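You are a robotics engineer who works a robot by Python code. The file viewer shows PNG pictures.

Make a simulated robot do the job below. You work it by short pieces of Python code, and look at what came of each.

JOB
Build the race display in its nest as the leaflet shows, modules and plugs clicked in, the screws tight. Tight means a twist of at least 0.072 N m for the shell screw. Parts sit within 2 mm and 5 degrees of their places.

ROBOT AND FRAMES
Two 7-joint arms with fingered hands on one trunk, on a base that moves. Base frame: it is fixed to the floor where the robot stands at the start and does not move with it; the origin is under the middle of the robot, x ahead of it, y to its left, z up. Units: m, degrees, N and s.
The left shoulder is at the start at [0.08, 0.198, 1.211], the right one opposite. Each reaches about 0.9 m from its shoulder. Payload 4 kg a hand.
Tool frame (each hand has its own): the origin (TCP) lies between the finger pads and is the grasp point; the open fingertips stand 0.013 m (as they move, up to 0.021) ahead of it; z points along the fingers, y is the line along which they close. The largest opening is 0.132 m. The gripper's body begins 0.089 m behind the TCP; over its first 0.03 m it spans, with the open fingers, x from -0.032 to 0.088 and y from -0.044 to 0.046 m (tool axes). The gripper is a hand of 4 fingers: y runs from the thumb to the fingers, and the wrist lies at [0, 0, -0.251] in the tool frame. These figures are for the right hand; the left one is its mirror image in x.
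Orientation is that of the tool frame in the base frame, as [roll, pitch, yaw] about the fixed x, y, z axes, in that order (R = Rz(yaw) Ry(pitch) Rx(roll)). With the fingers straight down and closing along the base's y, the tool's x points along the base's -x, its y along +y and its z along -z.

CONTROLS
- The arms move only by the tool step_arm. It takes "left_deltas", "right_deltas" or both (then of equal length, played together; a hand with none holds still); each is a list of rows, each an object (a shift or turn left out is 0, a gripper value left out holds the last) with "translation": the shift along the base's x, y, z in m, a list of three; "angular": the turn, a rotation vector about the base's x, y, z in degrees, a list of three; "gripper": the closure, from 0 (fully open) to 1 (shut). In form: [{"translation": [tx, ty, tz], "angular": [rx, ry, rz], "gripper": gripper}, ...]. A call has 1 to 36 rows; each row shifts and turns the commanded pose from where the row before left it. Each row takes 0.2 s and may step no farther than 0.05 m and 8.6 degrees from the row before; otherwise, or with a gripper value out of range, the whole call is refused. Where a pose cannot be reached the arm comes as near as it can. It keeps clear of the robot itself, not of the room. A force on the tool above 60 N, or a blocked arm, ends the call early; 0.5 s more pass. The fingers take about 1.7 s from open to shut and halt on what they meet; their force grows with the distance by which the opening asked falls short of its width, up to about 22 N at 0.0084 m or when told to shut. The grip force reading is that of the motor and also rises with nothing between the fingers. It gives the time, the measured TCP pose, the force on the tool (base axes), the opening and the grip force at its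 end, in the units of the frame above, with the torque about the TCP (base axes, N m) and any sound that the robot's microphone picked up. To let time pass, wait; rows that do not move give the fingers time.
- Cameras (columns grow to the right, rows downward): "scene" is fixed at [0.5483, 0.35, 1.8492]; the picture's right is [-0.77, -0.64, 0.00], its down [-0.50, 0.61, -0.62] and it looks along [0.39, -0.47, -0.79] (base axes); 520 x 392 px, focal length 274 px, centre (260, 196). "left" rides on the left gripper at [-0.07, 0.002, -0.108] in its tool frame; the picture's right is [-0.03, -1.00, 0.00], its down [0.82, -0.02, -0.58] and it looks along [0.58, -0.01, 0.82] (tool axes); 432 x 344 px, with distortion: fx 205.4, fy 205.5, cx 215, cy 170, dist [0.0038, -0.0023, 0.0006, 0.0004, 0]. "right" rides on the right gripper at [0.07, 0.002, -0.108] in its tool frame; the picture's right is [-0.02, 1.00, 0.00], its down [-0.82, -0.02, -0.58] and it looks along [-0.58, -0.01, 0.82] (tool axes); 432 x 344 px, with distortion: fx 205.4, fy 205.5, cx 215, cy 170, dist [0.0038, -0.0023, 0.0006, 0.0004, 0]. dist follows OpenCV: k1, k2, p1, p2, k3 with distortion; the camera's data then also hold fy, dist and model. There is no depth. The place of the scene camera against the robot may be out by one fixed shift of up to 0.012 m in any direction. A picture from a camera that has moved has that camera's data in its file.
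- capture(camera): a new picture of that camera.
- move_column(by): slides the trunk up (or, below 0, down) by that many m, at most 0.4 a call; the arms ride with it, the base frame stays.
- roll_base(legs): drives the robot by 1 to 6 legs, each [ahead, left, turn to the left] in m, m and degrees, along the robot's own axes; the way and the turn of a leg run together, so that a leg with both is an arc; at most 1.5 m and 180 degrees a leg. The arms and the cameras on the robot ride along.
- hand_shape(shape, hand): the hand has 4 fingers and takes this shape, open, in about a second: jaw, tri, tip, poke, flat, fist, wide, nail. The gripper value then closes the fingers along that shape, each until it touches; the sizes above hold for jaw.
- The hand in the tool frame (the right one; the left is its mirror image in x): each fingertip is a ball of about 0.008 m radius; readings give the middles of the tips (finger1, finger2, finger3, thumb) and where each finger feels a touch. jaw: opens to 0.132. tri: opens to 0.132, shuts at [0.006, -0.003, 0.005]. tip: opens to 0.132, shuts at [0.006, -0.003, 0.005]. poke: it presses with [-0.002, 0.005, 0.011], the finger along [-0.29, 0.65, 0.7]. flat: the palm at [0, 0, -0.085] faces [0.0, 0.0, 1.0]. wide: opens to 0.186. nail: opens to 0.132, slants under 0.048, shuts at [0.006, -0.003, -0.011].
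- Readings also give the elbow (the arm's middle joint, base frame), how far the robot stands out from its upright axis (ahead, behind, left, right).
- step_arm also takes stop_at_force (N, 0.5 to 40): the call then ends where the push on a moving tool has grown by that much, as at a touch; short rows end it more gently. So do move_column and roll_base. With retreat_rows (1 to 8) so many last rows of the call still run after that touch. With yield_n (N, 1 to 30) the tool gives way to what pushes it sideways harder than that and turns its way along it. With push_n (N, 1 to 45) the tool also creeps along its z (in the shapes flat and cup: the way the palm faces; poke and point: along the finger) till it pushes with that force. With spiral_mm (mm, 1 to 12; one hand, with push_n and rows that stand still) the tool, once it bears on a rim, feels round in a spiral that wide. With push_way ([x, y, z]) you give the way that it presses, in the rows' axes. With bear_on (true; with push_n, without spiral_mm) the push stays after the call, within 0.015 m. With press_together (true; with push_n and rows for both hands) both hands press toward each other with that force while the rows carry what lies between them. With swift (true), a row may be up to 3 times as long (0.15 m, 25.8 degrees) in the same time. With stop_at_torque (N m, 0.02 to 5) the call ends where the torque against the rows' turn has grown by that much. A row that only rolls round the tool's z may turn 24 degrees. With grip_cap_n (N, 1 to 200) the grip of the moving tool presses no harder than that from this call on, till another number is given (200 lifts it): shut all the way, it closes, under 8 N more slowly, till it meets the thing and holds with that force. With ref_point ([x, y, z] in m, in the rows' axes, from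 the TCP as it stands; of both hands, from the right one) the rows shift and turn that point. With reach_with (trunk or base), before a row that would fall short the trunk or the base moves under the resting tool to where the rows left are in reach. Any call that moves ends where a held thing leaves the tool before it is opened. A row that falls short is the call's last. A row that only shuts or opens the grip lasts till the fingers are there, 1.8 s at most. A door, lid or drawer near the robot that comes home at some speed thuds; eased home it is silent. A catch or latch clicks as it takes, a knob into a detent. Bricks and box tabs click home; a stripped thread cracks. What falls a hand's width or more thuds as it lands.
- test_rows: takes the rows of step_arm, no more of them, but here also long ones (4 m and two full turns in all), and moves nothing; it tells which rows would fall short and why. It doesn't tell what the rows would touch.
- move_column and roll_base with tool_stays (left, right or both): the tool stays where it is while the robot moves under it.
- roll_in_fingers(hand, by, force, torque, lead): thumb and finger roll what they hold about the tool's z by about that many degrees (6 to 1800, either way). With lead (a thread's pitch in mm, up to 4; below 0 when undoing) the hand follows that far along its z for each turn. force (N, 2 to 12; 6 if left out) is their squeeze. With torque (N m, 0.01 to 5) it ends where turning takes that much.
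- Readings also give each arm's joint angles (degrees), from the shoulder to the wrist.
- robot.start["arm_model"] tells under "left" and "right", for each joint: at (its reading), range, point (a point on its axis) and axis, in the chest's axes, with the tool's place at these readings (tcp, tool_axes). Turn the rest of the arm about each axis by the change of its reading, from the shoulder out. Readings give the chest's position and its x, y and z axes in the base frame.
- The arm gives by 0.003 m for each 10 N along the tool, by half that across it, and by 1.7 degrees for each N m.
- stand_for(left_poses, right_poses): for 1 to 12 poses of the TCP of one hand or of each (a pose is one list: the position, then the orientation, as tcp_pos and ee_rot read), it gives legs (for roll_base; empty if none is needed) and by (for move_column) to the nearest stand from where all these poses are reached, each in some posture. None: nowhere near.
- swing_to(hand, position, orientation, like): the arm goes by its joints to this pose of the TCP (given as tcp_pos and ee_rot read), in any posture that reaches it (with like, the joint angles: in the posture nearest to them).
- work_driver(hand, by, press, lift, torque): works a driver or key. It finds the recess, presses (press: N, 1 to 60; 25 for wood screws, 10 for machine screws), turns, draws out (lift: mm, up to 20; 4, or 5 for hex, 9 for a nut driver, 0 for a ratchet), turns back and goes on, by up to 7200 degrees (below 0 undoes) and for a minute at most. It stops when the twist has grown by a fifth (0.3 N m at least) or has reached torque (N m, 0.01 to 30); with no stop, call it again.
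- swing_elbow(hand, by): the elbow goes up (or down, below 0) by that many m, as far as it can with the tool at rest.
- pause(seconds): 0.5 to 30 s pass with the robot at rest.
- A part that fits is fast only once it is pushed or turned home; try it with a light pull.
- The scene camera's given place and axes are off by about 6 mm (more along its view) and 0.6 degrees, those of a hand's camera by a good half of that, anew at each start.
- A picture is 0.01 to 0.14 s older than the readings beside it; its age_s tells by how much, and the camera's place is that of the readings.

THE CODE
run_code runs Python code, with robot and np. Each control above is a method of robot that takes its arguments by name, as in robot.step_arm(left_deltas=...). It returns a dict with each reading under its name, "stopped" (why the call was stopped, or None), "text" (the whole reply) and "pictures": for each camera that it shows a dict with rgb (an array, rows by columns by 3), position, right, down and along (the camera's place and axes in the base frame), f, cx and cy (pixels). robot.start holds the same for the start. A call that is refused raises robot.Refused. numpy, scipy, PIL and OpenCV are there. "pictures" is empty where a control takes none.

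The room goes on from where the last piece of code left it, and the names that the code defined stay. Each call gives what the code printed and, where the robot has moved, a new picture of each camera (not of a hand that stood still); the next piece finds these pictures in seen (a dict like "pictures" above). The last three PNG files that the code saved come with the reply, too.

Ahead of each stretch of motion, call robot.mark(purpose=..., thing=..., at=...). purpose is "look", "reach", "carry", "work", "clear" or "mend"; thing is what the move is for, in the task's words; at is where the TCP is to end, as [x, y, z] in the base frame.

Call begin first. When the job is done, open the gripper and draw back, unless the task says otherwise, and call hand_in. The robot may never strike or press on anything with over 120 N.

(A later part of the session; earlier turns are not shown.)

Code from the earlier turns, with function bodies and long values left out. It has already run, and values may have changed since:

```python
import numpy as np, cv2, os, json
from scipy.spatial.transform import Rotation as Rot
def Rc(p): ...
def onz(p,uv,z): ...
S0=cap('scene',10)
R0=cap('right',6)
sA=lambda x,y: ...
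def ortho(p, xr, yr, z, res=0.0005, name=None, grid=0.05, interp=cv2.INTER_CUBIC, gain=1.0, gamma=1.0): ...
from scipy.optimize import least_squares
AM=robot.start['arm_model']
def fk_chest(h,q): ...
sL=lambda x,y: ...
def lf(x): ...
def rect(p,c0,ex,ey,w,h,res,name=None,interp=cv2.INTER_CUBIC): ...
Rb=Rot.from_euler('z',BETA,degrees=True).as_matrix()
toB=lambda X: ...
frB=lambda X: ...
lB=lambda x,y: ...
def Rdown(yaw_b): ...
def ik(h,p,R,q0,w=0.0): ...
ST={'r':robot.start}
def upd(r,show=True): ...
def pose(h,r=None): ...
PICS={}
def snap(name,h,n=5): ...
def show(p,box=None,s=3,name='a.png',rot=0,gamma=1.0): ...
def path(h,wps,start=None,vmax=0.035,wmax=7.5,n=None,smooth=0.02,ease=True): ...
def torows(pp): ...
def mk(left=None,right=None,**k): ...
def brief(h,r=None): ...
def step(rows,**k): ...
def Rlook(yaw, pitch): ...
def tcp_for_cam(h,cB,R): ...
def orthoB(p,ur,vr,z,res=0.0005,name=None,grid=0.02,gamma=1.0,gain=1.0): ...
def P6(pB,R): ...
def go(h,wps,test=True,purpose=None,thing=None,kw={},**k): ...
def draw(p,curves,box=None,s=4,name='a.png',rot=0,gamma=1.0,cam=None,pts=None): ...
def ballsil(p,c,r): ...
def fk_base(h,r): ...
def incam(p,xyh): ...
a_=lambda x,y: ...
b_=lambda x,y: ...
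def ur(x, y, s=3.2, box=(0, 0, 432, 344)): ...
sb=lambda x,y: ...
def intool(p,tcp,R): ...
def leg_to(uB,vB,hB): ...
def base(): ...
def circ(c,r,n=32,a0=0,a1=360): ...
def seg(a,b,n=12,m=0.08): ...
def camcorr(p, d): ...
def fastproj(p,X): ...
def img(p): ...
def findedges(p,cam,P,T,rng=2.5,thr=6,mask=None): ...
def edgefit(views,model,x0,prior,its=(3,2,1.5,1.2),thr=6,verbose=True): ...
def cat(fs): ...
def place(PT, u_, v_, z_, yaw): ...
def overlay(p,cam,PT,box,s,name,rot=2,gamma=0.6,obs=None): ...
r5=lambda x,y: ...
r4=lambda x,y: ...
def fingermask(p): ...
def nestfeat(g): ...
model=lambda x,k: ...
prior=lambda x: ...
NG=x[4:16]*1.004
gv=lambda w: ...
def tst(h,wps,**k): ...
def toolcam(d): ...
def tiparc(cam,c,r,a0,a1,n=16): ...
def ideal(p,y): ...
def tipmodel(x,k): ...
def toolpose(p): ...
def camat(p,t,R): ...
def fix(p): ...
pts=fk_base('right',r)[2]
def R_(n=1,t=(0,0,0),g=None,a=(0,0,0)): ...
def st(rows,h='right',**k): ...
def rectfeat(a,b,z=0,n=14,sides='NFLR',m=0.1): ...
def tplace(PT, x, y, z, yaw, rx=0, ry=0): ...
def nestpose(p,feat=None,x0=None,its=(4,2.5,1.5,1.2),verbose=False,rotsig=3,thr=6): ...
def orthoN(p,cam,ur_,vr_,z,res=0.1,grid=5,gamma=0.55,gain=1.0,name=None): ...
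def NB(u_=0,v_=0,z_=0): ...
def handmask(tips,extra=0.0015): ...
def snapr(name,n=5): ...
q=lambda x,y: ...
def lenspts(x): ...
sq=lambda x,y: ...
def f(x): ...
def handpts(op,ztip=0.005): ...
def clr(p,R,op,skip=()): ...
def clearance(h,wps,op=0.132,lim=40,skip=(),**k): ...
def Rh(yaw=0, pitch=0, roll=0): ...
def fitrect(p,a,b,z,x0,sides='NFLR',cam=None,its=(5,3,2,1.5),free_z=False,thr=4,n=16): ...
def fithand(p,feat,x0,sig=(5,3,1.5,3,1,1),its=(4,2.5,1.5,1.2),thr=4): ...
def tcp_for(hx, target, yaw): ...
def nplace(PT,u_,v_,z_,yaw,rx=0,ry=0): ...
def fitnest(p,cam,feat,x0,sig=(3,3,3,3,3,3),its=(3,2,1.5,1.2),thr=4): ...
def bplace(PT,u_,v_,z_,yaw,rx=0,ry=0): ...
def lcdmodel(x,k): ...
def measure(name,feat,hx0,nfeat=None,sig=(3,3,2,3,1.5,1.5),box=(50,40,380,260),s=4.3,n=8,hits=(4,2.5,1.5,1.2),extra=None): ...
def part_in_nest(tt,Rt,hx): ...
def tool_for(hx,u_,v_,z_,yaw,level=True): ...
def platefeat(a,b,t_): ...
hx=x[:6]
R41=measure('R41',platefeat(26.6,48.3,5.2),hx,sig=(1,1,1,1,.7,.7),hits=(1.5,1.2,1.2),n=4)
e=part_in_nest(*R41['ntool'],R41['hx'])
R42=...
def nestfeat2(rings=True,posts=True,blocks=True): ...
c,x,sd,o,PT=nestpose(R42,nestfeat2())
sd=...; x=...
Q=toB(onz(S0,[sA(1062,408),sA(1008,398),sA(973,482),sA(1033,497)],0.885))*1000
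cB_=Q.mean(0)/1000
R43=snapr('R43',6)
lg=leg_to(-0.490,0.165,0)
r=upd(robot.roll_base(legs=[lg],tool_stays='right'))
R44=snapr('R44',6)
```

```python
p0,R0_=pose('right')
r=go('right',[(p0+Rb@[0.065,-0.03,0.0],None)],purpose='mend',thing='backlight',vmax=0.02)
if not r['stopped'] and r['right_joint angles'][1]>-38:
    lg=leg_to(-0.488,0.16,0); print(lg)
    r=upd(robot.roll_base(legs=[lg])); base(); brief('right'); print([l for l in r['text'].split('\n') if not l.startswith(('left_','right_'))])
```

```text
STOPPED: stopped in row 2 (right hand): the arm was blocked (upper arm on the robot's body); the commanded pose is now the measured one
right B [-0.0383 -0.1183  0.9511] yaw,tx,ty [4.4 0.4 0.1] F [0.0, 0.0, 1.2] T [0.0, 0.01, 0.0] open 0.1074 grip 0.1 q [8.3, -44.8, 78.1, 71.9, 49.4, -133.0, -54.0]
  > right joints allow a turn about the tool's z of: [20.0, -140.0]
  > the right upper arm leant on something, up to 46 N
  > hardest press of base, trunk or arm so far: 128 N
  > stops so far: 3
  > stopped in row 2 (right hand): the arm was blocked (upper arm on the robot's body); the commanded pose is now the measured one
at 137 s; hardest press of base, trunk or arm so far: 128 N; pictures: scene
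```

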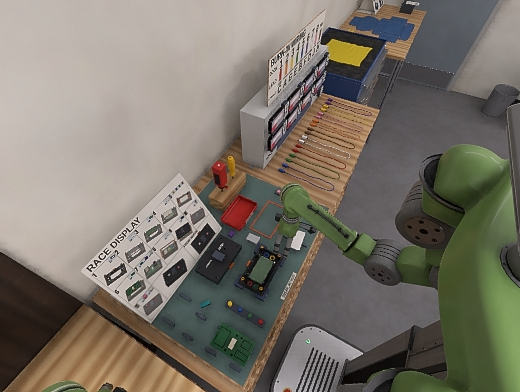

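```python
import inspect
r=ST['r']
for k,v in r.items():
    if k not in('pictures','text'): print(k,v)
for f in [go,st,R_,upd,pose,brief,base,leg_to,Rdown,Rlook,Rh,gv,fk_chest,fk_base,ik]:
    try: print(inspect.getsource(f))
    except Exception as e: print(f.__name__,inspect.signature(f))
```

```text
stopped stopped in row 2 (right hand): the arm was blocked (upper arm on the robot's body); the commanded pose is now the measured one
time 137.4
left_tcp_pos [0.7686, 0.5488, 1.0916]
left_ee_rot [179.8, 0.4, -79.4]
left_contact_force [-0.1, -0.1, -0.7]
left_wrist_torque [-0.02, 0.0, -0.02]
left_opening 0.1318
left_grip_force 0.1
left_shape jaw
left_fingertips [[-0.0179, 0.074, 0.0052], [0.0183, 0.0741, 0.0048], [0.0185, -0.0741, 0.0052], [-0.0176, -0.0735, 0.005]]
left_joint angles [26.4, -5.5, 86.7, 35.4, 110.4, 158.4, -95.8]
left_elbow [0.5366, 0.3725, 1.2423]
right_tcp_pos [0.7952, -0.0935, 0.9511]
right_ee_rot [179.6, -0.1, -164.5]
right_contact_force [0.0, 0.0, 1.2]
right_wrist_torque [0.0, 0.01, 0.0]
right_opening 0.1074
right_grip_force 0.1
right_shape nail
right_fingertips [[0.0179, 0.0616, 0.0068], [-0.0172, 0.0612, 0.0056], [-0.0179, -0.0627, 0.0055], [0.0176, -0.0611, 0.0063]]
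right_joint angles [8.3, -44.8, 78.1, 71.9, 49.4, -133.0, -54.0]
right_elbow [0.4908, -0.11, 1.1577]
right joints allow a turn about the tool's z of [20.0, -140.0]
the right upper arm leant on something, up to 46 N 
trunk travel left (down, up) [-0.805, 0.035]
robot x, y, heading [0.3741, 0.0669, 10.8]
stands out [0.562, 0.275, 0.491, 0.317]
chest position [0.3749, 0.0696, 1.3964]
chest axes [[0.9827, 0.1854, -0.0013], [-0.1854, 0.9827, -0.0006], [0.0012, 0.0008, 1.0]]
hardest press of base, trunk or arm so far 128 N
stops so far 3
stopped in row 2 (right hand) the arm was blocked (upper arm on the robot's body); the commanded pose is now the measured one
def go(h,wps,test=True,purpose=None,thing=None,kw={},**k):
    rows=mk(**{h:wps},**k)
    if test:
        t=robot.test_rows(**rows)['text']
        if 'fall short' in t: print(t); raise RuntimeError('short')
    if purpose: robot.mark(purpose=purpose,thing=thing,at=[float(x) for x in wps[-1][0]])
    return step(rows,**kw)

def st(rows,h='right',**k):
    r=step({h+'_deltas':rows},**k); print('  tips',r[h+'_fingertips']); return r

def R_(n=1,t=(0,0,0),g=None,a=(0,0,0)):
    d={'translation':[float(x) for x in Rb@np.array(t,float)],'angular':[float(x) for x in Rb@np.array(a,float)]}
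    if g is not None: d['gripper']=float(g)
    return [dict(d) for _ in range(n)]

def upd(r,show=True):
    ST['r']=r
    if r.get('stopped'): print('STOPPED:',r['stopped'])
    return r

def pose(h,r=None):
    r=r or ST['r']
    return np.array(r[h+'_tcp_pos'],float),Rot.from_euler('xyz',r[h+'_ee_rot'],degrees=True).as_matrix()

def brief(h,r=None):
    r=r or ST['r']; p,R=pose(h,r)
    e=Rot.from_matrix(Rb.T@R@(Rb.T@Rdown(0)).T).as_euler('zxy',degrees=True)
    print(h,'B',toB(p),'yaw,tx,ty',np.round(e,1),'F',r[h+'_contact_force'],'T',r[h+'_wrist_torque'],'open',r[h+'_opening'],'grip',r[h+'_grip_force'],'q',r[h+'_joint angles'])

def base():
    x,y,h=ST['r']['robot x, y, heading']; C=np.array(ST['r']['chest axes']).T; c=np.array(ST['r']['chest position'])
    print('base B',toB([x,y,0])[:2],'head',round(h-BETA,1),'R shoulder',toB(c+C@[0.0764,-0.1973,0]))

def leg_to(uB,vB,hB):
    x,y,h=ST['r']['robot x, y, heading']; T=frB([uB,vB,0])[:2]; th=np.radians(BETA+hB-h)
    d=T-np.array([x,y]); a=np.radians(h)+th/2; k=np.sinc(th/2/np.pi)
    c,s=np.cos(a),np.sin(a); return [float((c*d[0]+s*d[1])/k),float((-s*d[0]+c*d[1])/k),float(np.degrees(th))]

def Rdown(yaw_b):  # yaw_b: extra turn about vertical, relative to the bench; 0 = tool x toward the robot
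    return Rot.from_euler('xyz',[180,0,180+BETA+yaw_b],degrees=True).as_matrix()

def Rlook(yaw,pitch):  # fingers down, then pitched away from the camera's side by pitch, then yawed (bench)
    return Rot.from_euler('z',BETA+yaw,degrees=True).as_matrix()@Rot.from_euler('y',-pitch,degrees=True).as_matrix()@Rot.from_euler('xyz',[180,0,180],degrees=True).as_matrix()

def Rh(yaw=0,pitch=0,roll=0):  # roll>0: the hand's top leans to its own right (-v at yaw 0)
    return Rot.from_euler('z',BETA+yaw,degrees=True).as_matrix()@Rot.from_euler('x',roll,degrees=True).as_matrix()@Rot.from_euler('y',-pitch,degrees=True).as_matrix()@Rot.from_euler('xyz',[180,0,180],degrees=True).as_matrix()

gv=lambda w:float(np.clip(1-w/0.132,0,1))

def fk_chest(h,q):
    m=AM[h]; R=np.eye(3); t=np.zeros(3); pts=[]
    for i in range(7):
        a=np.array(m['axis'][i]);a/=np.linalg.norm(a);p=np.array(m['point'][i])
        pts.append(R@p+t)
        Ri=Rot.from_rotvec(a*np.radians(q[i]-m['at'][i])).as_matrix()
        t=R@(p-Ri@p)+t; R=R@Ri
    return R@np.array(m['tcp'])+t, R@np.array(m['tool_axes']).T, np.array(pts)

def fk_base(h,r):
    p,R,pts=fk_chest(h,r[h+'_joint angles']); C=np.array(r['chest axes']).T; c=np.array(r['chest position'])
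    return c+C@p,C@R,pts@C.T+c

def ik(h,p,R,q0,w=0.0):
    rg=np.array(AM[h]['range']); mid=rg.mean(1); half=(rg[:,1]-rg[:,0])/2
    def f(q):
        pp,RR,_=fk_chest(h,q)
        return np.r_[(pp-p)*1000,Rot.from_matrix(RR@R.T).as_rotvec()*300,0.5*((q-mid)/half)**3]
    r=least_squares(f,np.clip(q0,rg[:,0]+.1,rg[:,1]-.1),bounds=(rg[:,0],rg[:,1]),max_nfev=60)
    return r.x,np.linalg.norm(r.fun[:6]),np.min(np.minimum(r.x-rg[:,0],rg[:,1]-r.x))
at 137 s; hardest press of base, trunk or arm so far: 128 N; pictures: none, as the robot has not moved
```

```python
m=AM['right']
for k in m: print(k,np.round(np.array(m[k]),3).tolist())
q=np.array(r['right_joint angles'],float)
p0,R0,pts=fk_chest('right',q); print(np.round(pts,3),p0)
rg=np.array(m['range'])
def jac(q):
    J=np.zeros((6,7)); p,R,_=fk_chest('right',q)
    for i in range(7):
        d=q.copy(); d[i]+=1e-3; pp,RR,_=fk_chest('right',d)
        J[:,i]=np.r_[(pp-p)*1000,Rot.from_matrix(RR@R.T).as_rotvec()*300]/1e-3
    return J
def selfmotion(q,sgn,n=30,stepd=4):
    p0,R0,_=fk_chest('right',q); out=[]; prev=None; q=q.copy()
    for k in range(n):
        v=np.linalg.svd(jac(q))[2][-1]
        if prev is None: v=v*sgn*np.sign(v[1])
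        elif v@prev<0: v=-v
        prev=v; q=q+v*stepd
        for _ in range(3):
            p,R,pts=fk_chest('right',q); e=np.r_[(p0-p)*1000,Rot.from_matrix(R0@R.T).as_rotvec()*300]
            q=q+np.linalg.pinv(jac(q))@e
        out.append((q.copy(),pts[3].copy()))
    return out
for s in(1,-1):
    print(s)
    for qq,e in selfmotion(q,s,16,6): print(np.round(qq,0),np.round(e,3),'lim',np.round(np.min(np.minimum(qq-rg[:,0],rg[:,1]-qq)),1))
```

```text
at [7.25, 20.92, 85.24, 10.5, 69.01, -158.3, -28.26]
range [[-107.0, 107.0], [-66.0, 124.0], [-26.0, 95.0], [2.0, 147.0], [-164.0, 164.0], [-164.0, 164.0], [-172.0, 172.0]]
point [[0.076, -0.197, 0.1], [0.076, -0.197, 0.0], [0.136, -0.205, -0.156], [0.286, -0.224, -0.074], [0.389, -0.237, -0.063], [0.572, -0.26, 0.031], [0.573, -0.26, -0.039]]
axis [[0.003, -0.0, -1.0], [-0.126, -0.992, -0.0], [-0.126, -0.992, -0.0], [-0.126, -0.992, -0.0], [0.885, -0.113, 0.451], [0.766, -0.41, -0.496], [0.005, -0.001, -1.0]]
Traceback (most recent call last):
  File "code78", line 2, in <module>
    for k in m: print(k,np.round(np.array(m[k]),3).tolist())
                        ~~~~~~~~^^^^^^^^^^^^^^^^^^
numpy._core._exceptions._UFuncOutputCastingError: Cannot cast ufunc 'multiply' output from dtype('float64') to dtype('bool') with casting rule 'same_kind'
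at 137 s; hardest press of base, trunk or arm so far: 128 N; pictures: none, as the robot has not moved
```

```python
m=AM['right']
print({k:m[k] for k in m if k not in('at','range','point','axis')})
q=np.array(r['right_joint angles'],float)
p0,R0,pts=fk_chest('right',q); print(np.round(pts,3),p0)
rg=np.array(m['range'])
def jac(q):
    J=np.zeros((6,7)); p,R,_=fk_chest('right',q)
    for i in range(7):
        d=q.copy(); d[i]+=1e-3; pp,RR,_=fk_chest('right',d)
        J[:,i]=np.r_[(pp-p)*1000,Rot.from_matrix(RR@R.T).as_rotvec()*300]/1e-3
    return J
def selfmotion(q,sgn,n=30,stepd=4):
    p0,R0,_=fk_chest('right',q); out=[]; prev=None; q=q.copy()
    for k in range(n):
        v=np.linalg.svd(jac(q))[2][-1]
        if prev is None: v=v*sgn*np.sign(v[1])
        elif v@prev<0: v=-v
        prev=v; q=q+v*stepd
        for _ in range(3):
            p,R,pts=fk_chest('right',q); e=np.r_[(p0-p)*1000,Rot.from_matrix(R0@R.T).as_rotvec()*300]
            q=q+np.linalg.pinv(jac(q))@e
        out.append((q.copy(),pts[2:5].copy()))
    return out
for s in(1,-1):
    print(s)
    for qq,e in selfmotion(q,s,16,6): print(np.round(qq,0),np.round(e[:,[0,2]],3).tolist(),'lim',np.round(np.min(np.minimum(qq-rg[:,0],rg[:,1]-qq)),1))
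```

```text
{'slides': [False, False, False, False, False, False, False], 'tcp': [0.5738, -0.2606, -0.2202], 'tool_axes': [[-1.0, -0.0005, -0.0054], [-0.0005, 1.0, -0.0008], [0.0054, -0.0008, -1.0]]}
[[ 0.076 -0.197  0.1  ]
 [ 0.076 -0.197  0.   ]
 [-0.04  -0.18  -0.119]
 [ 0.081 -0.198 -0.239]
 [ 0.184 -0.213 -0.248]
 [ 0.382 -0.242 -0.193]
 [ 0.382 -0.241 -0.263]] [ 0.3829 -0.2401 -0.4445]
1
[   8.  -43.   75.   75.   51. -135.  -52.] [[-0.036, -0.123], [0.082, -0.247], [0.185, -0.253]] lim 20.4
[   8.  -41.   71.   77.   53. -138.  -51.] [[-0.032, -0.127], [0.084, -0.254], [0.186, -0.258]] lim 23.9
[   8.  -39.   68.   80.   55. -140.  -49.] [[-0.027, -0.131], [0.085, -0.26], [0.188, -0.262]] lim 23.7
[   8.  -37.   64.   83.   56. -143.  -47.] [[-0.022, -0.135], [0.086, -0.267], [0.189, -0.266]] lim 21.2
[   8.  -35.   61.   85.   58. -145.  -45.] [[-0.018, -0.138], [0.088, -0.273], [0.191, -0.27]] lim 18.7
[   8.  -33.   57.   88.   60. -148.  -43.] [[-0.013, -0.141], [0.09, -0.278], [0.192, -0.274]] lim 16.2
[   8.  -31.   54.   90.   63. -150.  -41.] [[-0.008, -0.144], [0.091, -0.284], [0.194, -0.277]] lim 13.7
[   8.  -29.   51.   93.   65. -153.  -39.] [[-0.003, -0.147], [0.093, -0.289], [0.195, -0.281]] lim 11.1
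[   8.  -27.   48.   95.   67. -155.  -36.] [[0.002, -0.15], [0.094, -0.294], [0.197, -0.284]] lim 8.5
[   8.  -25.   44.   97.   69. -158.  -34.] [[0.007, -0.152], [0.096, -0.298], [0.198, -0.286]] lim 5.9
[   8.  -23.   41.   99.   72. -161.  -32.] [[0.011, -0.154], [0.097, -0.302], [0.2, -0.289]] lim 3.2
[   8.  -22.   39.  101.   74. -164.  -29.] [[0.016, -0.156], [0.099, -0.306], [0.201, -0.291]] lim 0.4
[   8.  -20.   36.  103.   77. -167.  -26.] [[0.02, -0.158], [0.1, -0.309], [0.202, -0.293]] lim -2.5
[   8.  -19.   34.  104.   80. -170.  -23.] [[0.023, -0.159], [0.101, -0.312], [0.203, -0.295]] lim -5.5
[   8.  -18.   32.  106.   83. -173.  -20.] [[0.026, -0.16], [0.102, -0.314], [0.204, -0.296]] lim -8.7
[   8.  -17.   30.  106.   86. -176.  -17.] [[0.029, -0.16], [0.103, -0.315], [0.204, -0.297]] lim -12.0
-1
[   8.  -47.   82.   69.   48. -131.  -56.] [[-0.044, -0.115], [0.08, -0.232], [0.182, -0.243]] lim 13.4
[   8.  -49.   85.   66.   46. -128.  -57.] [[-0.048, -0.111], [0.079, -0.224], [0.181, -0.238]] lim 9.9
[   8.  -51.   89.   63.   45. -126.  -59.] [[-0.052, -0.106], [0.078, -0.216], [0.18, -0.233]] lim 6.4
[   8.  -53.   92.   60.   43. -123.  -60.] [[-0.055, -0.102], [0.078, -0.208], [0.179, -0.228]] lim 2.8
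[   8.  -55.   96.   57.   42. -121.  -62.] [[-0.059, -0.097], [0.078, -0.2], [0.178, -0.222]] lim -0.7
[   8.  -56.   99.   53.   40. -118.  -63.] [[-0.062, -0.093], [0.078, -0.191], [0.178, -0.216]] lim -4.2
[   8.  -58.  103.   50.   39. -116.  -64.] [[-0.064, -0.089], [0.078, -0.183], [0.177, -0.21]] lim -7.7
[   8.  -60.  106.   47.   38. -114.  -66.] [[-0.067, -0.085], [0.078, -0.174], [0.177, -0.205]] lim -11.2
[   8.  -61.  110.   43.   37. -111.  -67.] [[-0.069, -0.081], [0.079, -0.165], [0.176, -0.199]] lim -14.6
[   8.  -63.  113.   39.   35. -109.  -68.] [[-0.071, -0.077], [0.08, -0.156], [0.176, -0.192]] lim -18.0
[   8.  -64.  116.   35.   34. -107.  -69.] [[-0.073, -0.074], [0.081, -0.147], [0.176, -0.186]] lim -21.4
[   8.  -65.  120.   31.   33. -104.  -70.] [[-0.074, -0.071], [0.083, -0.138], [0.177, -0.18]] lim -24.7
[   8.  -66.  123.   27.   32. -102.  -72.] [[-0.075, -0.069], [0.084, -0.129], [0.177, -0.174]] lim -28.0
[   8.  -66.  126.   23.   31. -100.  -73.] [[-0.075, -0.068], [0.086, -0.12], [0.178, -0.168]] lim -31.1
[  8. -66. 129.  19.  30. -97. -74.] [[-0.076, -0.067], [0.088, -0.112], [0.179, -0.162]] lim -34.1
[  8. -66. 132.  14.  29. -95. -74.] [[-0.075, -0.068], [0.091, -0.104], [0.18, -0.156]] lim -36.9
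at 137 s; hardest press of base, trunk or arm so far: 128 N; pictures: none, as the robot has not moved
```

```python
p,R=pose('right')
T=frB(toB(p)+np.array([0.054,0.06,0.0]))
r=go('right',[(T,Rdown(5))],purpose='mend',thing='right arm off the trunk',vmax=0.02)
brief('right'); print(r['text'][-700:])
```

```text
right B [ 0.0156 -0.0599  0.9478] yaw,tx,ty [4.9 0.2 0.2] F [-0.4, -0.2, 0.1] T [0.02, 0.05, 0.01] open 0.1074 grip 0.1 q [-2.7, -32.7, 77.5, 59.4, 48.2, -131.5, -44.5]
  > right joints allow a turn about the tool's z of: [220.0, -150.0]
  > the right upper arm leant on something, up to 7 N
  > hardest press of base, trunk or arm so far: 128 N
  > stops so far: 3
right B [ 0.0156 -0.0599  0.9478] yaw,tx,ty [4.9 0.2 0.2] F [-0.4, -0.2, 0.1] T [0.02, 0.05, 0.01] open 0.1074 grip 0.1 q [-2.7, -32.7, 77.5, 59.4, 48.2, -131.5, -44.5]
: 0.1
right_shape: nail
right_fingertips: [[0.0179, 0.0616, 0.0068], [-0.0172, 0.0612, 0.0056], [-0.0179, -0.0627, 0.0055], [0.0176, -0.0611, 0.0063]]
right_joint angles: [-2.7, -32.7, 77.5, 59.4, 48.2, -131.5, -44.5]
right_elbow: [0.5424, -0.0946, 1.1628]
right joints allow a turn about the tool's z of: [220.0, -150.0]
the right upper arm leant on something, up to 7 N
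trunk travel left (down, up): [-0.805, 0.035]
robot x, y, heading: [0.3741, 0.0669, 10.8]
stands out: [0.563, 0.275, 0.491, 0.275]
chest position: [0.3755, 0.0707, 1.3959]
chest axes: [[0.9827, 0.1853, -0.0019], [-0.1853, 0.9827, -0.0006], [0.0018, 0.0009, 1.0]]
hardest press of base, trunk or arm so far: 128 N
stops so far: 3
at 139 s; hardest press of base, trunk or arm so far: 128 N; pictures: scene, right
```

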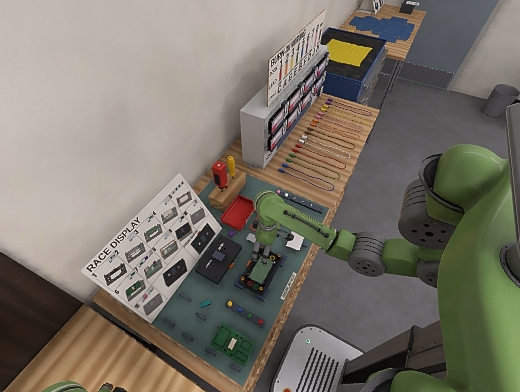

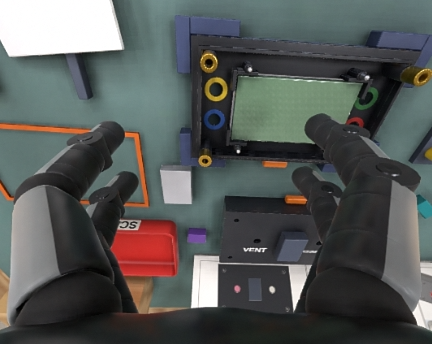

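```python
leg=leg_to(-0.50,0.0,0); print(leg)
robot.mark(purpose='reach',thing='backlight',at=[float(x) for x in frB([-0.063,-0.178,0.948])])
r=upd(robot.roll_base(legs=[leg])); brief('right'); base()
print([l for l in r['text'].split('\n') if 'leant' in l or 'hardest' in l])
p=snapr('R45',3)
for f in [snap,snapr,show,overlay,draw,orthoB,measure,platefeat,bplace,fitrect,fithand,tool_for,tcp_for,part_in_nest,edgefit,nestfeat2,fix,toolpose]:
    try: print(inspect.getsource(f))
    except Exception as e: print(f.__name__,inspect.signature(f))
```

```text
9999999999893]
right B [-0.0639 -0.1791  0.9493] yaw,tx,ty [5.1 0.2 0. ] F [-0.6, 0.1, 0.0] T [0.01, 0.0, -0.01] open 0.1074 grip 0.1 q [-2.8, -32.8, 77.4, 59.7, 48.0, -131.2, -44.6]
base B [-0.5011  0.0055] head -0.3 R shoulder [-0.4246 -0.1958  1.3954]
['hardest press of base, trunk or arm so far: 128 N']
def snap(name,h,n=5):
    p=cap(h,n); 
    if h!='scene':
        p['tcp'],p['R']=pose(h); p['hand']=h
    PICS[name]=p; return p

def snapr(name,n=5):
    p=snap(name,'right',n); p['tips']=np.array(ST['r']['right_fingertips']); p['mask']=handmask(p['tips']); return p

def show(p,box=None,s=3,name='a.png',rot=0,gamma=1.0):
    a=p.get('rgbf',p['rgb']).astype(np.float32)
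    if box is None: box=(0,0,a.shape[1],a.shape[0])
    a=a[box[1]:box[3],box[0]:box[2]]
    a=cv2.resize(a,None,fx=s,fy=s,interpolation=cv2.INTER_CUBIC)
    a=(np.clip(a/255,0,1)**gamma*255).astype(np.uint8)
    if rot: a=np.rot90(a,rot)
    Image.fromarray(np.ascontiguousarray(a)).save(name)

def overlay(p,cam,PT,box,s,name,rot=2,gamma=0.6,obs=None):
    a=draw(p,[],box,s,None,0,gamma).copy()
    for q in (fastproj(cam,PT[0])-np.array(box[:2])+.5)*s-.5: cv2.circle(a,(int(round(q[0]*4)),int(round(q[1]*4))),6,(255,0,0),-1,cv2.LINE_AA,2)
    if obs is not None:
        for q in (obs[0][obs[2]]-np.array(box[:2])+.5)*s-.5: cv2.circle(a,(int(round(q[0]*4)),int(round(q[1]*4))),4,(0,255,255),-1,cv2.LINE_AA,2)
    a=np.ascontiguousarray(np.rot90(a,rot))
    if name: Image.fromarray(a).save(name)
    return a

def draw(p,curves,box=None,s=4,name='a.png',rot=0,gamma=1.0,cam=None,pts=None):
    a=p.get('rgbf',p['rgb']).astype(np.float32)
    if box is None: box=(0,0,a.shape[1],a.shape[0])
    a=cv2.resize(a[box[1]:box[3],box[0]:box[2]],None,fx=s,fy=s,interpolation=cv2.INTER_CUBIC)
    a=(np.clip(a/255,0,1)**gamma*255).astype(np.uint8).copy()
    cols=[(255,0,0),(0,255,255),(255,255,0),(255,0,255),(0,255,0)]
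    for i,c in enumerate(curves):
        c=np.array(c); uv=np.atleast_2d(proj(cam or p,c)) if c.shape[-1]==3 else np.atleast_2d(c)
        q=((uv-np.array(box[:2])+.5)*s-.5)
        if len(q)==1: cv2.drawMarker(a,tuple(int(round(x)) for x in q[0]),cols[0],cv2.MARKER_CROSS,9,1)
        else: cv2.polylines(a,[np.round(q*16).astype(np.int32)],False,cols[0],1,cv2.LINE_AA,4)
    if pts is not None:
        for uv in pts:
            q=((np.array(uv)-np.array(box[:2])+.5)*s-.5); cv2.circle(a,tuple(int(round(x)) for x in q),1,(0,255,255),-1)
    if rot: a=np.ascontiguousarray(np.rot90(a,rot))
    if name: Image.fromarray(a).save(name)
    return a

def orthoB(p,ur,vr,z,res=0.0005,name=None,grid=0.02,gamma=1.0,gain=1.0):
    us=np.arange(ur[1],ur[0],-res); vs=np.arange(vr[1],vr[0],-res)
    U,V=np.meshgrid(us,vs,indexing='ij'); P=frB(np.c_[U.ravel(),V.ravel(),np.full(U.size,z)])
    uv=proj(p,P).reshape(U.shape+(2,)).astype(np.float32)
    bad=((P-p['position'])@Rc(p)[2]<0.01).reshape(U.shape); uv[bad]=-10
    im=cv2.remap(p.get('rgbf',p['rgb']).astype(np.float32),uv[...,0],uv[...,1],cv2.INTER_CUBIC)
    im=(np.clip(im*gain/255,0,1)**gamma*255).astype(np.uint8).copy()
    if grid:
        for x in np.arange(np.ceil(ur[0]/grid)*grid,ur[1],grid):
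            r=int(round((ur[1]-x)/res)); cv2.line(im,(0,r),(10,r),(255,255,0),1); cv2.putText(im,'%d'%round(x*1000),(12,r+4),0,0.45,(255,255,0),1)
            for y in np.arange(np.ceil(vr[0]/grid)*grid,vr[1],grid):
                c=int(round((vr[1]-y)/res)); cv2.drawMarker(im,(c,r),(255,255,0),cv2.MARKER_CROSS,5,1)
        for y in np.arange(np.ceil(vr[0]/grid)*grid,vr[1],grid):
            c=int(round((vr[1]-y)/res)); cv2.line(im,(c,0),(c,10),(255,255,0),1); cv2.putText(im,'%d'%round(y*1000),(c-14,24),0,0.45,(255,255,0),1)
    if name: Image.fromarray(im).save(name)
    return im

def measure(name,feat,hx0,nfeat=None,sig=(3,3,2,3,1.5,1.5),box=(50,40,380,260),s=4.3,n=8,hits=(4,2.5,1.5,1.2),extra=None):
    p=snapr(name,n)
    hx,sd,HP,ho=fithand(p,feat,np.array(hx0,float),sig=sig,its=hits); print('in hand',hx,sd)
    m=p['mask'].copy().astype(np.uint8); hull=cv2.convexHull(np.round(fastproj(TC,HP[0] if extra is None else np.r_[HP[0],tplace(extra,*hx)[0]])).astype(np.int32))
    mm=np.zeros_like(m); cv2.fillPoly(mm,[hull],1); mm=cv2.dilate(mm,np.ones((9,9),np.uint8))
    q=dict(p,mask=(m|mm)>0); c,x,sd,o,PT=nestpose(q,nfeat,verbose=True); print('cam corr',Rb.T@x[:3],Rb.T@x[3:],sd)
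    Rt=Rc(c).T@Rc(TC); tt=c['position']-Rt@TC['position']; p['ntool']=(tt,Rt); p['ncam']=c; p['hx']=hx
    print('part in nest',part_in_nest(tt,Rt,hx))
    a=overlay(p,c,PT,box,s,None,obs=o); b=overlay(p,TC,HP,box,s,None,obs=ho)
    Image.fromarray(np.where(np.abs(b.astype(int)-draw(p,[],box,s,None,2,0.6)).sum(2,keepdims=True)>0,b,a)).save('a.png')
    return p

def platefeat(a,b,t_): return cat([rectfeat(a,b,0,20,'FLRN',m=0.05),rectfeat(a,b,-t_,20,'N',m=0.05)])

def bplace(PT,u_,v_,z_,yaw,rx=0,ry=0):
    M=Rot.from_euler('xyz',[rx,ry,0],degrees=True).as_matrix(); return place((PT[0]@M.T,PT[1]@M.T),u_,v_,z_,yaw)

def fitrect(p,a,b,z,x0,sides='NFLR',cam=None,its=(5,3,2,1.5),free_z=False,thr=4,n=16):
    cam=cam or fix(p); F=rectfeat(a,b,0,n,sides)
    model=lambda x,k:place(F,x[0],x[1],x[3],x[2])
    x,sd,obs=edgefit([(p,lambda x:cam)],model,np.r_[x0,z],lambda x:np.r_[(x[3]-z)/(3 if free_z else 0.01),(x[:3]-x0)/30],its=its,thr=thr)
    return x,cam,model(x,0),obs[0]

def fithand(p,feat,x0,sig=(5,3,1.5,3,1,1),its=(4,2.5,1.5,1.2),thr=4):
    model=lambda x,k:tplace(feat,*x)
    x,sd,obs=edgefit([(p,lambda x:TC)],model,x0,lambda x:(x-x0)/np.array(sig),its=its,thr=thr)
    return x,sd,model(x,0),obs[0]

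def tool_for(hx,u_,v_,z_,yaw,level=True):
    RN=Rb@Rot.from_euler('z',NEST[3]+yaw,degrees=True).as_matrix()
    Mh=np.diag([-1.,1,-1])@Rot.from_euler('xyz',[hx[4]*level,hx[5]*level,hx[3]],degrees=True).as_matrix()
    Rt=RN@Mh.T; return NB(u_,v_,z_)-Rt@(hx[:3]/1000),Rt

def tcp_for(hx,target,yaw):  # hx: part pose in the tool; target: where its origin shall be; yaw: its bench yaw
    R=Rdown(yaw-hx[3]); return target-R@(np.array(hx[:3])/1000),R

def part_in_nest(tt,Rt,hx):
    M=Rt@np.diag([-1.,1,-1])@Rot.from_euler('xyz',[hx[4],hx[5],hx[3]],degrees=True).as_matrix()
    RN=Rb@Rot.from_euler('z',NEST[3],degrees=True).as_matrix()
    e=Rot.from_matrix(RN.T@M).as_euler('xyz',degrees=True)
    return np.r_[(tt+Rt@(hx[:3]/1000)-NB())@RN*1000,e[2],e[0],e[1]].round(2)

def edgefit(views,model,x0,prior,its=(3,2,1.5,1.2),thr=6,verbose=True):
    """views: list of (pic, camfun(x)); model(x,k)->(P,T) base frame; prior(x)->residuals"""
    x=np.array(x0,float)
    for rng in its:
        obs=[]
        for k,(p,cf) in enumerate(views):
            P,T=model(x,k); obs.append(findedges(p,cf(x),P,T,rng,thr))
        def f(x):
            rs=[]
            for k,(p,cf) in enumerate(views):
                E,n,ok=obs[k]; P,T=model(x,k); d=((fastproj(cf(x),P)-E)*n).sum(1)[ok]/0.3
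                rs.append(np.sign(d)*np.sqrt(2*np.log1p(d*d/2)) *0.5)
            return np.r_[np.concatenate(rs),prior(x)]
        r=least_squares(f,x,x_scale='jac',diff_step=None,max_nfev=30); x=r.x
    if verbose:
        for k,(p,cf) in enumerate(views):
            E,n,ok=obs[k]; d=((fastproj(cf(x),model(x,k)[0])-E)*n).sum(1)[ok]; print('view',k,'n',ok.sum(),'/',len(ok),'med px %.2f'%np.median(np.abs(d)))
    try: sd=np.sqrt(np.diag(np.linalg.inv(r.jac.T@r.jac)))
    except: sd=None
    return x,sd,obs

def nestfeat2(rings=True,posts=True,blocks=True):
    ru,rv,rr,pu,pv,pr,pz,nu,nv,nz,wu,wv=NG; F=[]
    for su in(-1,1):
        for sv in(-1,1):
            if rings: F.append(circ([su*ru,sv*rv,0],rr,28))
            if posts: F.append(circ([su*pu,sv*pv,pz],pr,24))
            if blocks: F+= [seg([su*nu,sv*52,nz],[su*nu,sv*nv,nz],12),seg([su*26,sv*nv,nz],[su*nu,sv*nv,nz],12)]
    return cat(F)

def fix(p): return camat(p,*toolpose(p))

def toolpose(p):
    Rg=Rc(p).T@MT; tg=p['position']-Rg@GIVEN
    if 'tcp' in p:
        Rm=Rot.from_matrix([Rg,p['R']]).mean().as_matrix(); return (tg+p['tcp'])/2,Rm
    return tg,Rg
at 141 s; hardest press of base, trunk or arm so far: 128 N; pictures: scene, right, left
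```

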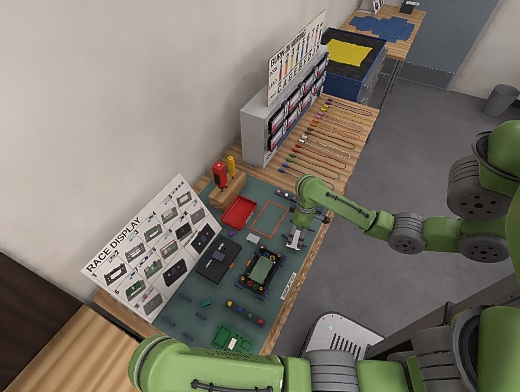

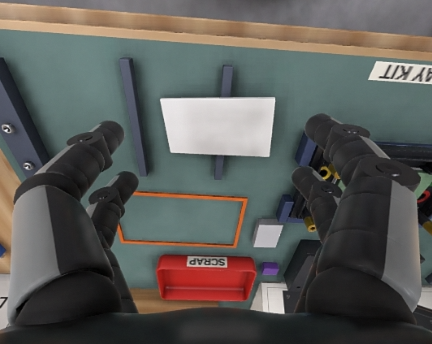

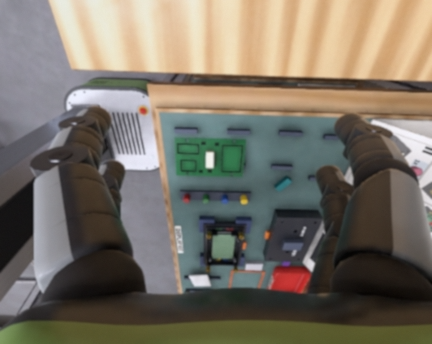

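```python
p=PICS['R45']
x,cam,PT,obs=fitrect(p,53.3/2,96.6/2,883,[-63,-178,6],free_z=True,its=(8,5,3,2,1.5)) if False else (None,)*4
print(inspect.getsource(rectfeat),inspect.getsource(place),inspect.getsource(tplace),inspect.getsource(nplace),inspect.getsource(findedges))
show(p,(120,40,320,200),6,'a.png',rot=2)
snap('L45','left',5)
print(NG)
print([k for k in PICS])
```

```text
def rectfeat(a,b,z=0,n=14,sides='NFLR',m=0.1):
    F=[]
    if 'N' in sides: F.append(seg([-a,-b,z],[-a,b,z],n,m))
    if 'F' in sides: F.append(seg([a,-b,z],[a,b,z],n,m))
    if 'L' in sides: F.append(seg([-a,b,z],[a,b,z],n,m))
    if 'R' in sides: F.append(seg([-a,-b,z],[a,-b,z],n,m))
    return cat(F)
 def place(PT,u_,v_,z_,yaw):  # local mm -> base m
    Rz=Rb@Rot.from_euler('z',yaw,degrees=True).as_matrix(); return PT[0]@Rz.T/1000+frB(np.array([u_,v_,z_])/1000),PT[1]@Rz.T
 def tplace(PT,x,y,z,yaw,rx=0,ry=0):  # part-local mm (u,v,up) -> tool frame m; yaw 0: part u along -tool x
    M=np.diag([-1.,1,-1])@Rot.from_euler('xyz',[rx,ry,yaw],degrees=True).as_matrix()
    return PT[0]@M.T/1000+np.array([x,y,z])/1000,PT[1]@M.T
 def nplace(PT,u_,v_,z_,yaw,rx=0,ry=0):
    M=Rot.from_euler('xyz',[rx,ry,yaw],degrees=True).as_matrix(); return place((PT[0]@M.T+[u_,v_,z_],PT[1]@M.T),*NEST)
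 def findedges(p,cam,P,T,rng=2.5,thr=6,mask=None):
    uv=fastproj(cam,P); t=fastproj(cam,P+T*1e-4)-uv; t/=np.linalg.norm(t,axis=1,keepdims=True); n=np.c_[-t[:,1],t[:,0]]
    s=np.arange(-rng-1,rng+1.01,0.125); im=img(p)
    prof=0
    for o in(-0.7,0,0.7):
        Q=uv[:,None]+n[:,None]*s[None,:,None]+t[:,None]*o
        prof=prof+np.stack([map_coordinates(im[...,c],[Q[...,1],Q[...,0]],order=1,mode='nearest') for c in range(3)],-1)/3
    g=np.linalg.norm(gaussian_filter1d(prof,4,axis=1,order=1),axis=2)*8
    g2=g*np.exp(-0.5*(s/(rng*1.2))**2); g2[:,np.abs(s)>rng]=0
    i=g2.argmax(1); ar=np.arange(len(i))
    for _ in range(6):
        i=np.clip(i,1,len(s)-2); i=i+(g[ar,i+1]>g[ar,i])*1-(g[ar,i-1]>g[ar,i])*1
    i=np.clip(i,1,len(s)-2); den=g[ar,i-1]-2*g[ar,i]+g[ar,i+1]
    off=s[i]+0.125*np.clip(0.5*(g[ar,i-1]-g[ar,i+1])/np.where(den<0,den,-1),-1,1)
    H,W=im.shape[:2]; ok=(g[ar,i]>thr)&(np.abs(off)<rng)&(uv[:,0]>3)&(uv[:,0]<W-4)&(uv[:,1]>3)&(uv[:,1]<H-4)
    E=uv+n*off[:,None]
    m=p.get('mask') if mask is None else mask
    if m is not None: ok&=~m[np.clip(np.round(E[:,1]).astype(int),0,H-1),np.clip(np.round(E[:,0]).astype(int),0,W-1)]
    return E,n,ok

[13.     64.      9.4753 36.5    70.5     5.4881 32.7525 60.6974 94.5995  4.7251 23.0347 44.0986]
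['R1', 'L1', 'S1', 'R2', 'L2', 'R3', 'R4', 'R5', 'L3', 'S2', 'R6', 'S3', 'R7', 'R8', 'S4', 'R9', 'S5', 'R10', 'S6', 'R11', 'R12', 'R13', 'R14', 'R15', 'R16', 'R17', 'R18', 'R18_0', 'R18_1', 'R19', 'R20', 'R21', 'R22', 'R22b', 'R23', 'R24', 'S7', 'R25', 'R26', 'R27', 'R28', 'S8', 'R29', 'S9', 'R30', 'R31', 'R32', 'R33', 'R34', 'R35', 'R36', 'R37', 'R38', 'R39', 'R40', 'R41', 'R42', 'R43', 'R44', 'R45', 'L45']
at 141 s; hardest press of base, trunk or arm so far: 128 N; pictures: a.png
```

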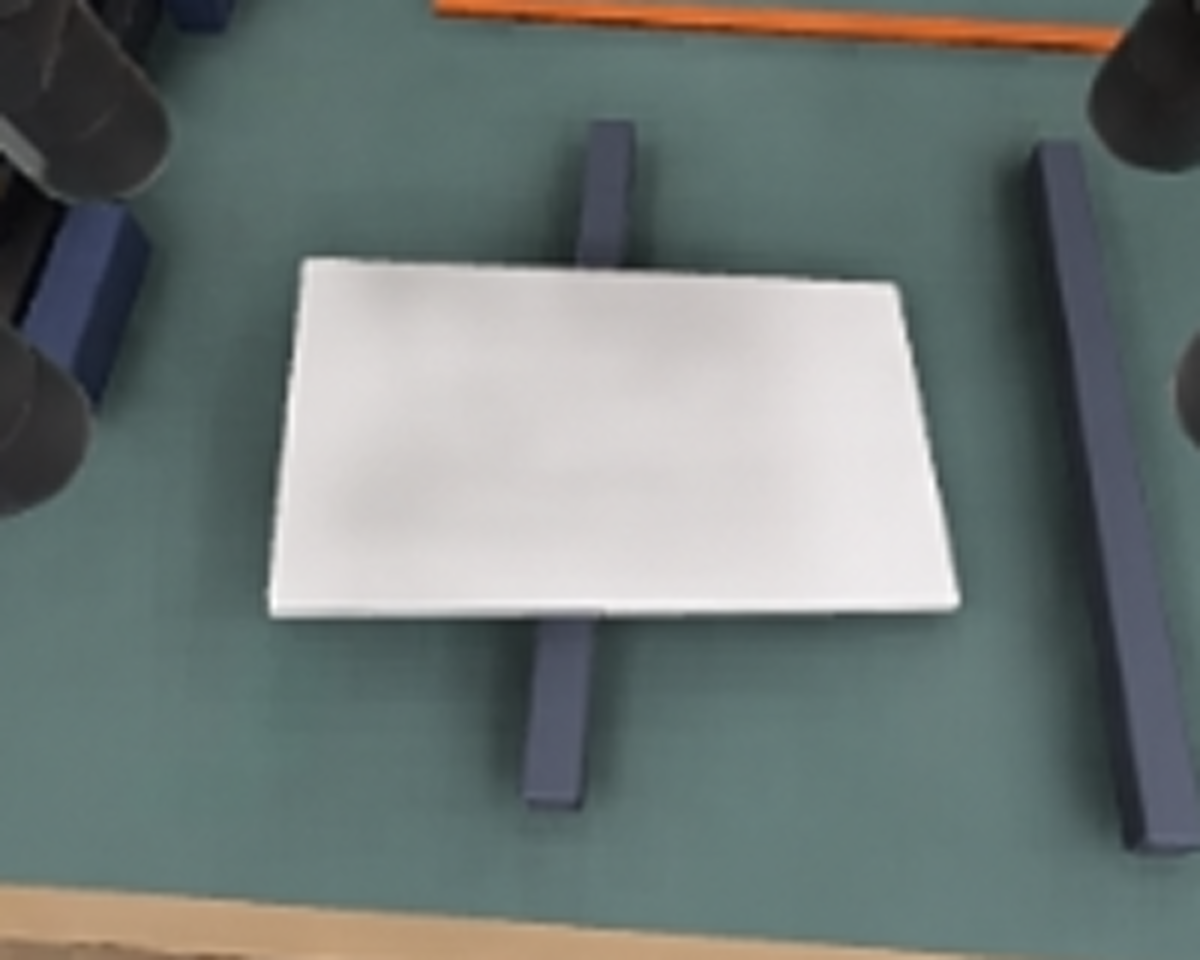

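```python
p=PICS['R45']; cam=fix(p)
cs=[ur(x,y,6,(120,40,320,200)) for x,y in [(304,258),(897,286),(961,603),(270,608)]]
print(cs)
def f(x):
    a,b=53.3/2,96.6/2
    P=bplace((np.array([[a,b,0],[a,-b,0],[-a,-b,0],[-a,b,0.]]),np.zeros((4,3))),*x)[0]
    return (fastproj(cam,P)-np.array(cs)).ravel()
s=least_squares(f,[-63,-178,883,5,0,0]); print(s.x,s.fun)
for nm in ['R43','R44','R45']:
    q=PICS[nm]; c=fix(q)
    F=rectfeat(53.3/2,96.6/2,0,16)
    PT=bplace(F,*s.x); uv=fastproj(c,PT[0]); print(nm,toB(q['tcp']),uv.min(0),uv.max(0))
    lo=np.maximum(uv.min(0).astype(int)-25,0); 
    overlay(q,c,PT,(lo[0],lo[1],min(lo[0]+170,432),min(lo[1]+130,344)),6,'%s.png'%nm,gamma=1)
```

```text
[array([268.75  , 156.4167]), array([169.9167, 151.75  ]), array([159.25  ,  98.9167]), array([274.4167,  98.0833])]
[ -57.3719 -176.6385  883.6467    6.9348   10.9528    0.0289] [-0.4076  0.0312  0.4425  0.2975 -0.1879 -0.2318  0.1715 -0.0456]
R43 [-0.0373 -0.1198  0.9503] [82.8079 54.7879] [205.0858 125.4252]
R44 [-0.039  -0.1191  0.9504] [82.0579 56.6107] [204.1584 126.8563]
R45 [-0.0639 -0.1791  0.9493] [160.3648  98.1115] [273.856  155.9698]
at 141 s; hardest press of base, trunk or arm so far: 128 N; pictures: R43.png, R44.png, R45.png
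```

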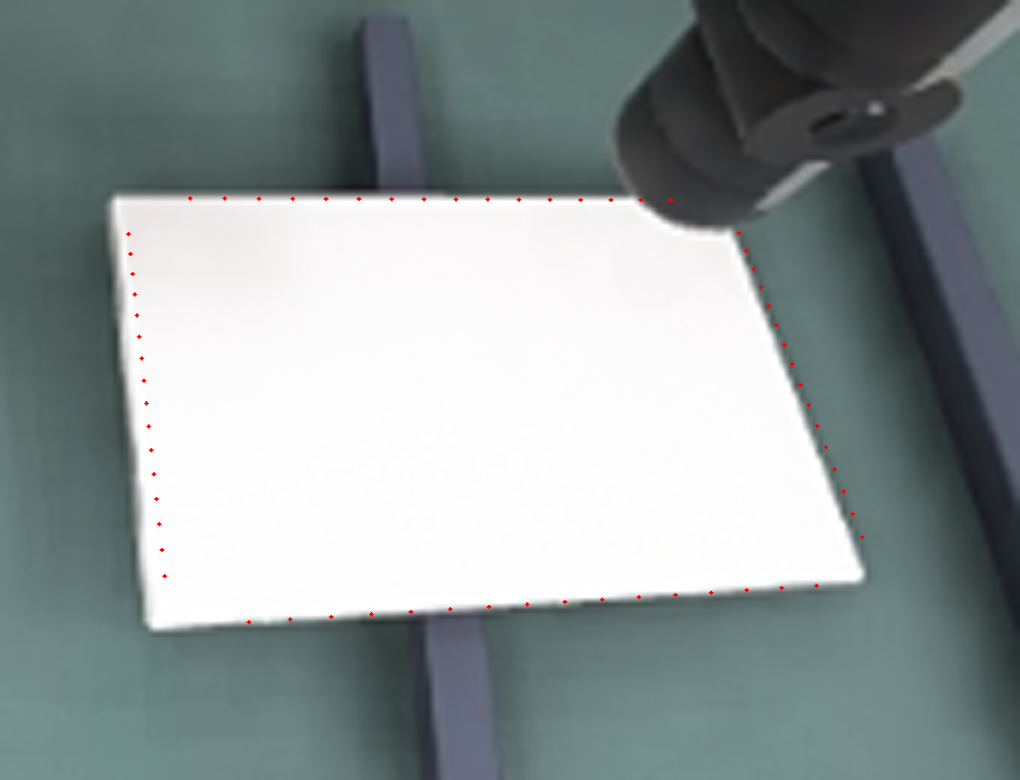

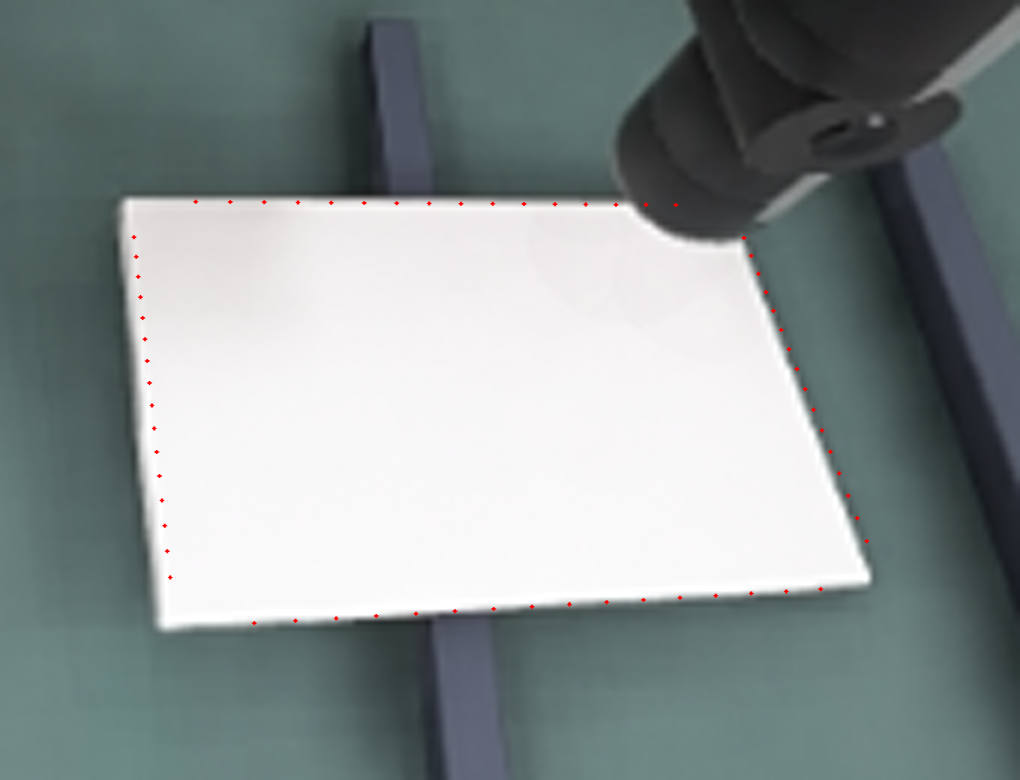

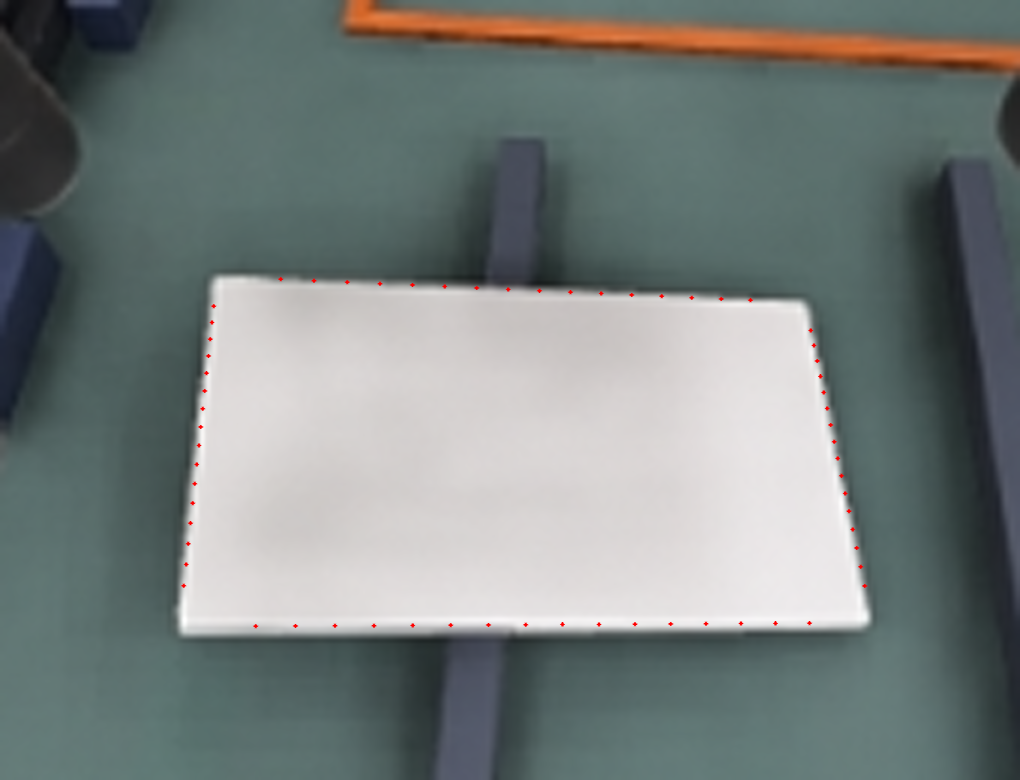

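```python
BL=s.x.copy()
def tool_on(X,hx,up=0):  # X: part pose (bench mm,deg); hx: part pose in the tool
    M=Rb@Rot.from_euler('z',X[3],degrees=True).as_matrix()@Rot.from_euler('xyz',[X[4],X[5],0],degrees=True).as_matrix()
    Mh=np.diag([-1.,1,-1])@Rot.from_euler('xyz',[hx[4],hx[5],hx[3]],degrees=True).as_matrix()
    Rt=M@Mh.T; return frB(np.array(X[:3])/1000)-Rt@(np.array(hx[:3])/1000+[0,0,up/1000]),Rt
hxB=np.array([5,0,3.5,-90,0,0.])
t,R=tool_on(BL,hxB,25); print(toB(t),np.round(Rb.T@R,2))
robot.mark(purpose='reach',thing='backlight',at=[float(x) for x in tool_on(BL,hxB)[0]])
rows=mk(right=[(t,R,gv(0.068))]); print(len(rows['right_deltas']),robot.test_rows(**rows)['text'])
t2,R2=tool_for(hxB,0,0,40,0); rows=mk(right=[(t,R),(t2,R2)]); print(robot.test_rows(**rows)['text'])
```

```text
[-0.0573 -0.1771  0.9126] [[ 0.12 -0.99 -0.02]
 [-0.97 -0.12  0.19]
 [-0.19  0.   -0.98]]
14 every row is in reach
right fingertips at the last pose, as now bent (base frame): [[0.734, -0.187, 0.902], [0.724, -0.153, 0.909], [0.841, -0.115, 0.909], [0.851, -0.149, 0.902]]
every row is in reach
right fingertips at the last pose, as now bent (base frame): [[0.754, 0.014, 0.913], [0.749, 0.05, 0.914], [0.869, 0.073, 0.914], [0.875, 0.037, 0.914]]
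at 141 s; hardest press of base, trunk or arm so far: 128 N; pictures: scene
```

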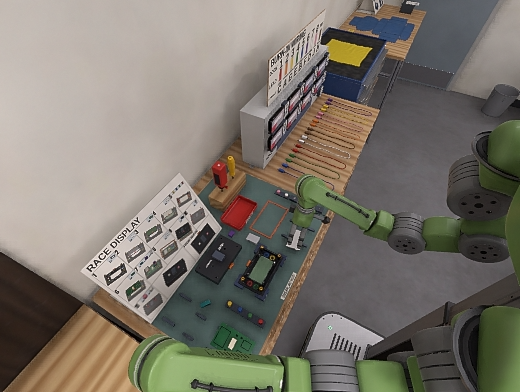

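```python
r=upd(robot.hand_shape(shape='jaw',hand='right'))
r=go('right',[(t,R,gv(0.068))],purpose='reach',thing='backlight')
p=snapr('R46',6)
c=fix(p); PT=bplace(rectfeat(53.3/2,96.6/2,0,16),*BL)
overlay(p,c,PT,(110,30,330,230),5,'a.png',gamma=1)
```

```text
right B [-0.0583 -0.1764  0.9125] yaw,tx,ty [97.1 10.9  1.5] F [-0.2, -0.3, 0.9] T [-0.05, 0.02, -0.01] open 0.0678 grip 0.0 q [4.6, -22.0, 57.8, 67.5, 60.5, -133.4, -139.8]
  > right joints allow a turn about the tool's z of: [320.0, -40.0]
  > hardest press of base, trunk or arm so far: 128 N
  > stops so far: 3
at 145 s; hardest press of base, trunk or arm so far: 128 N; pictures: scene, right, a.png
```

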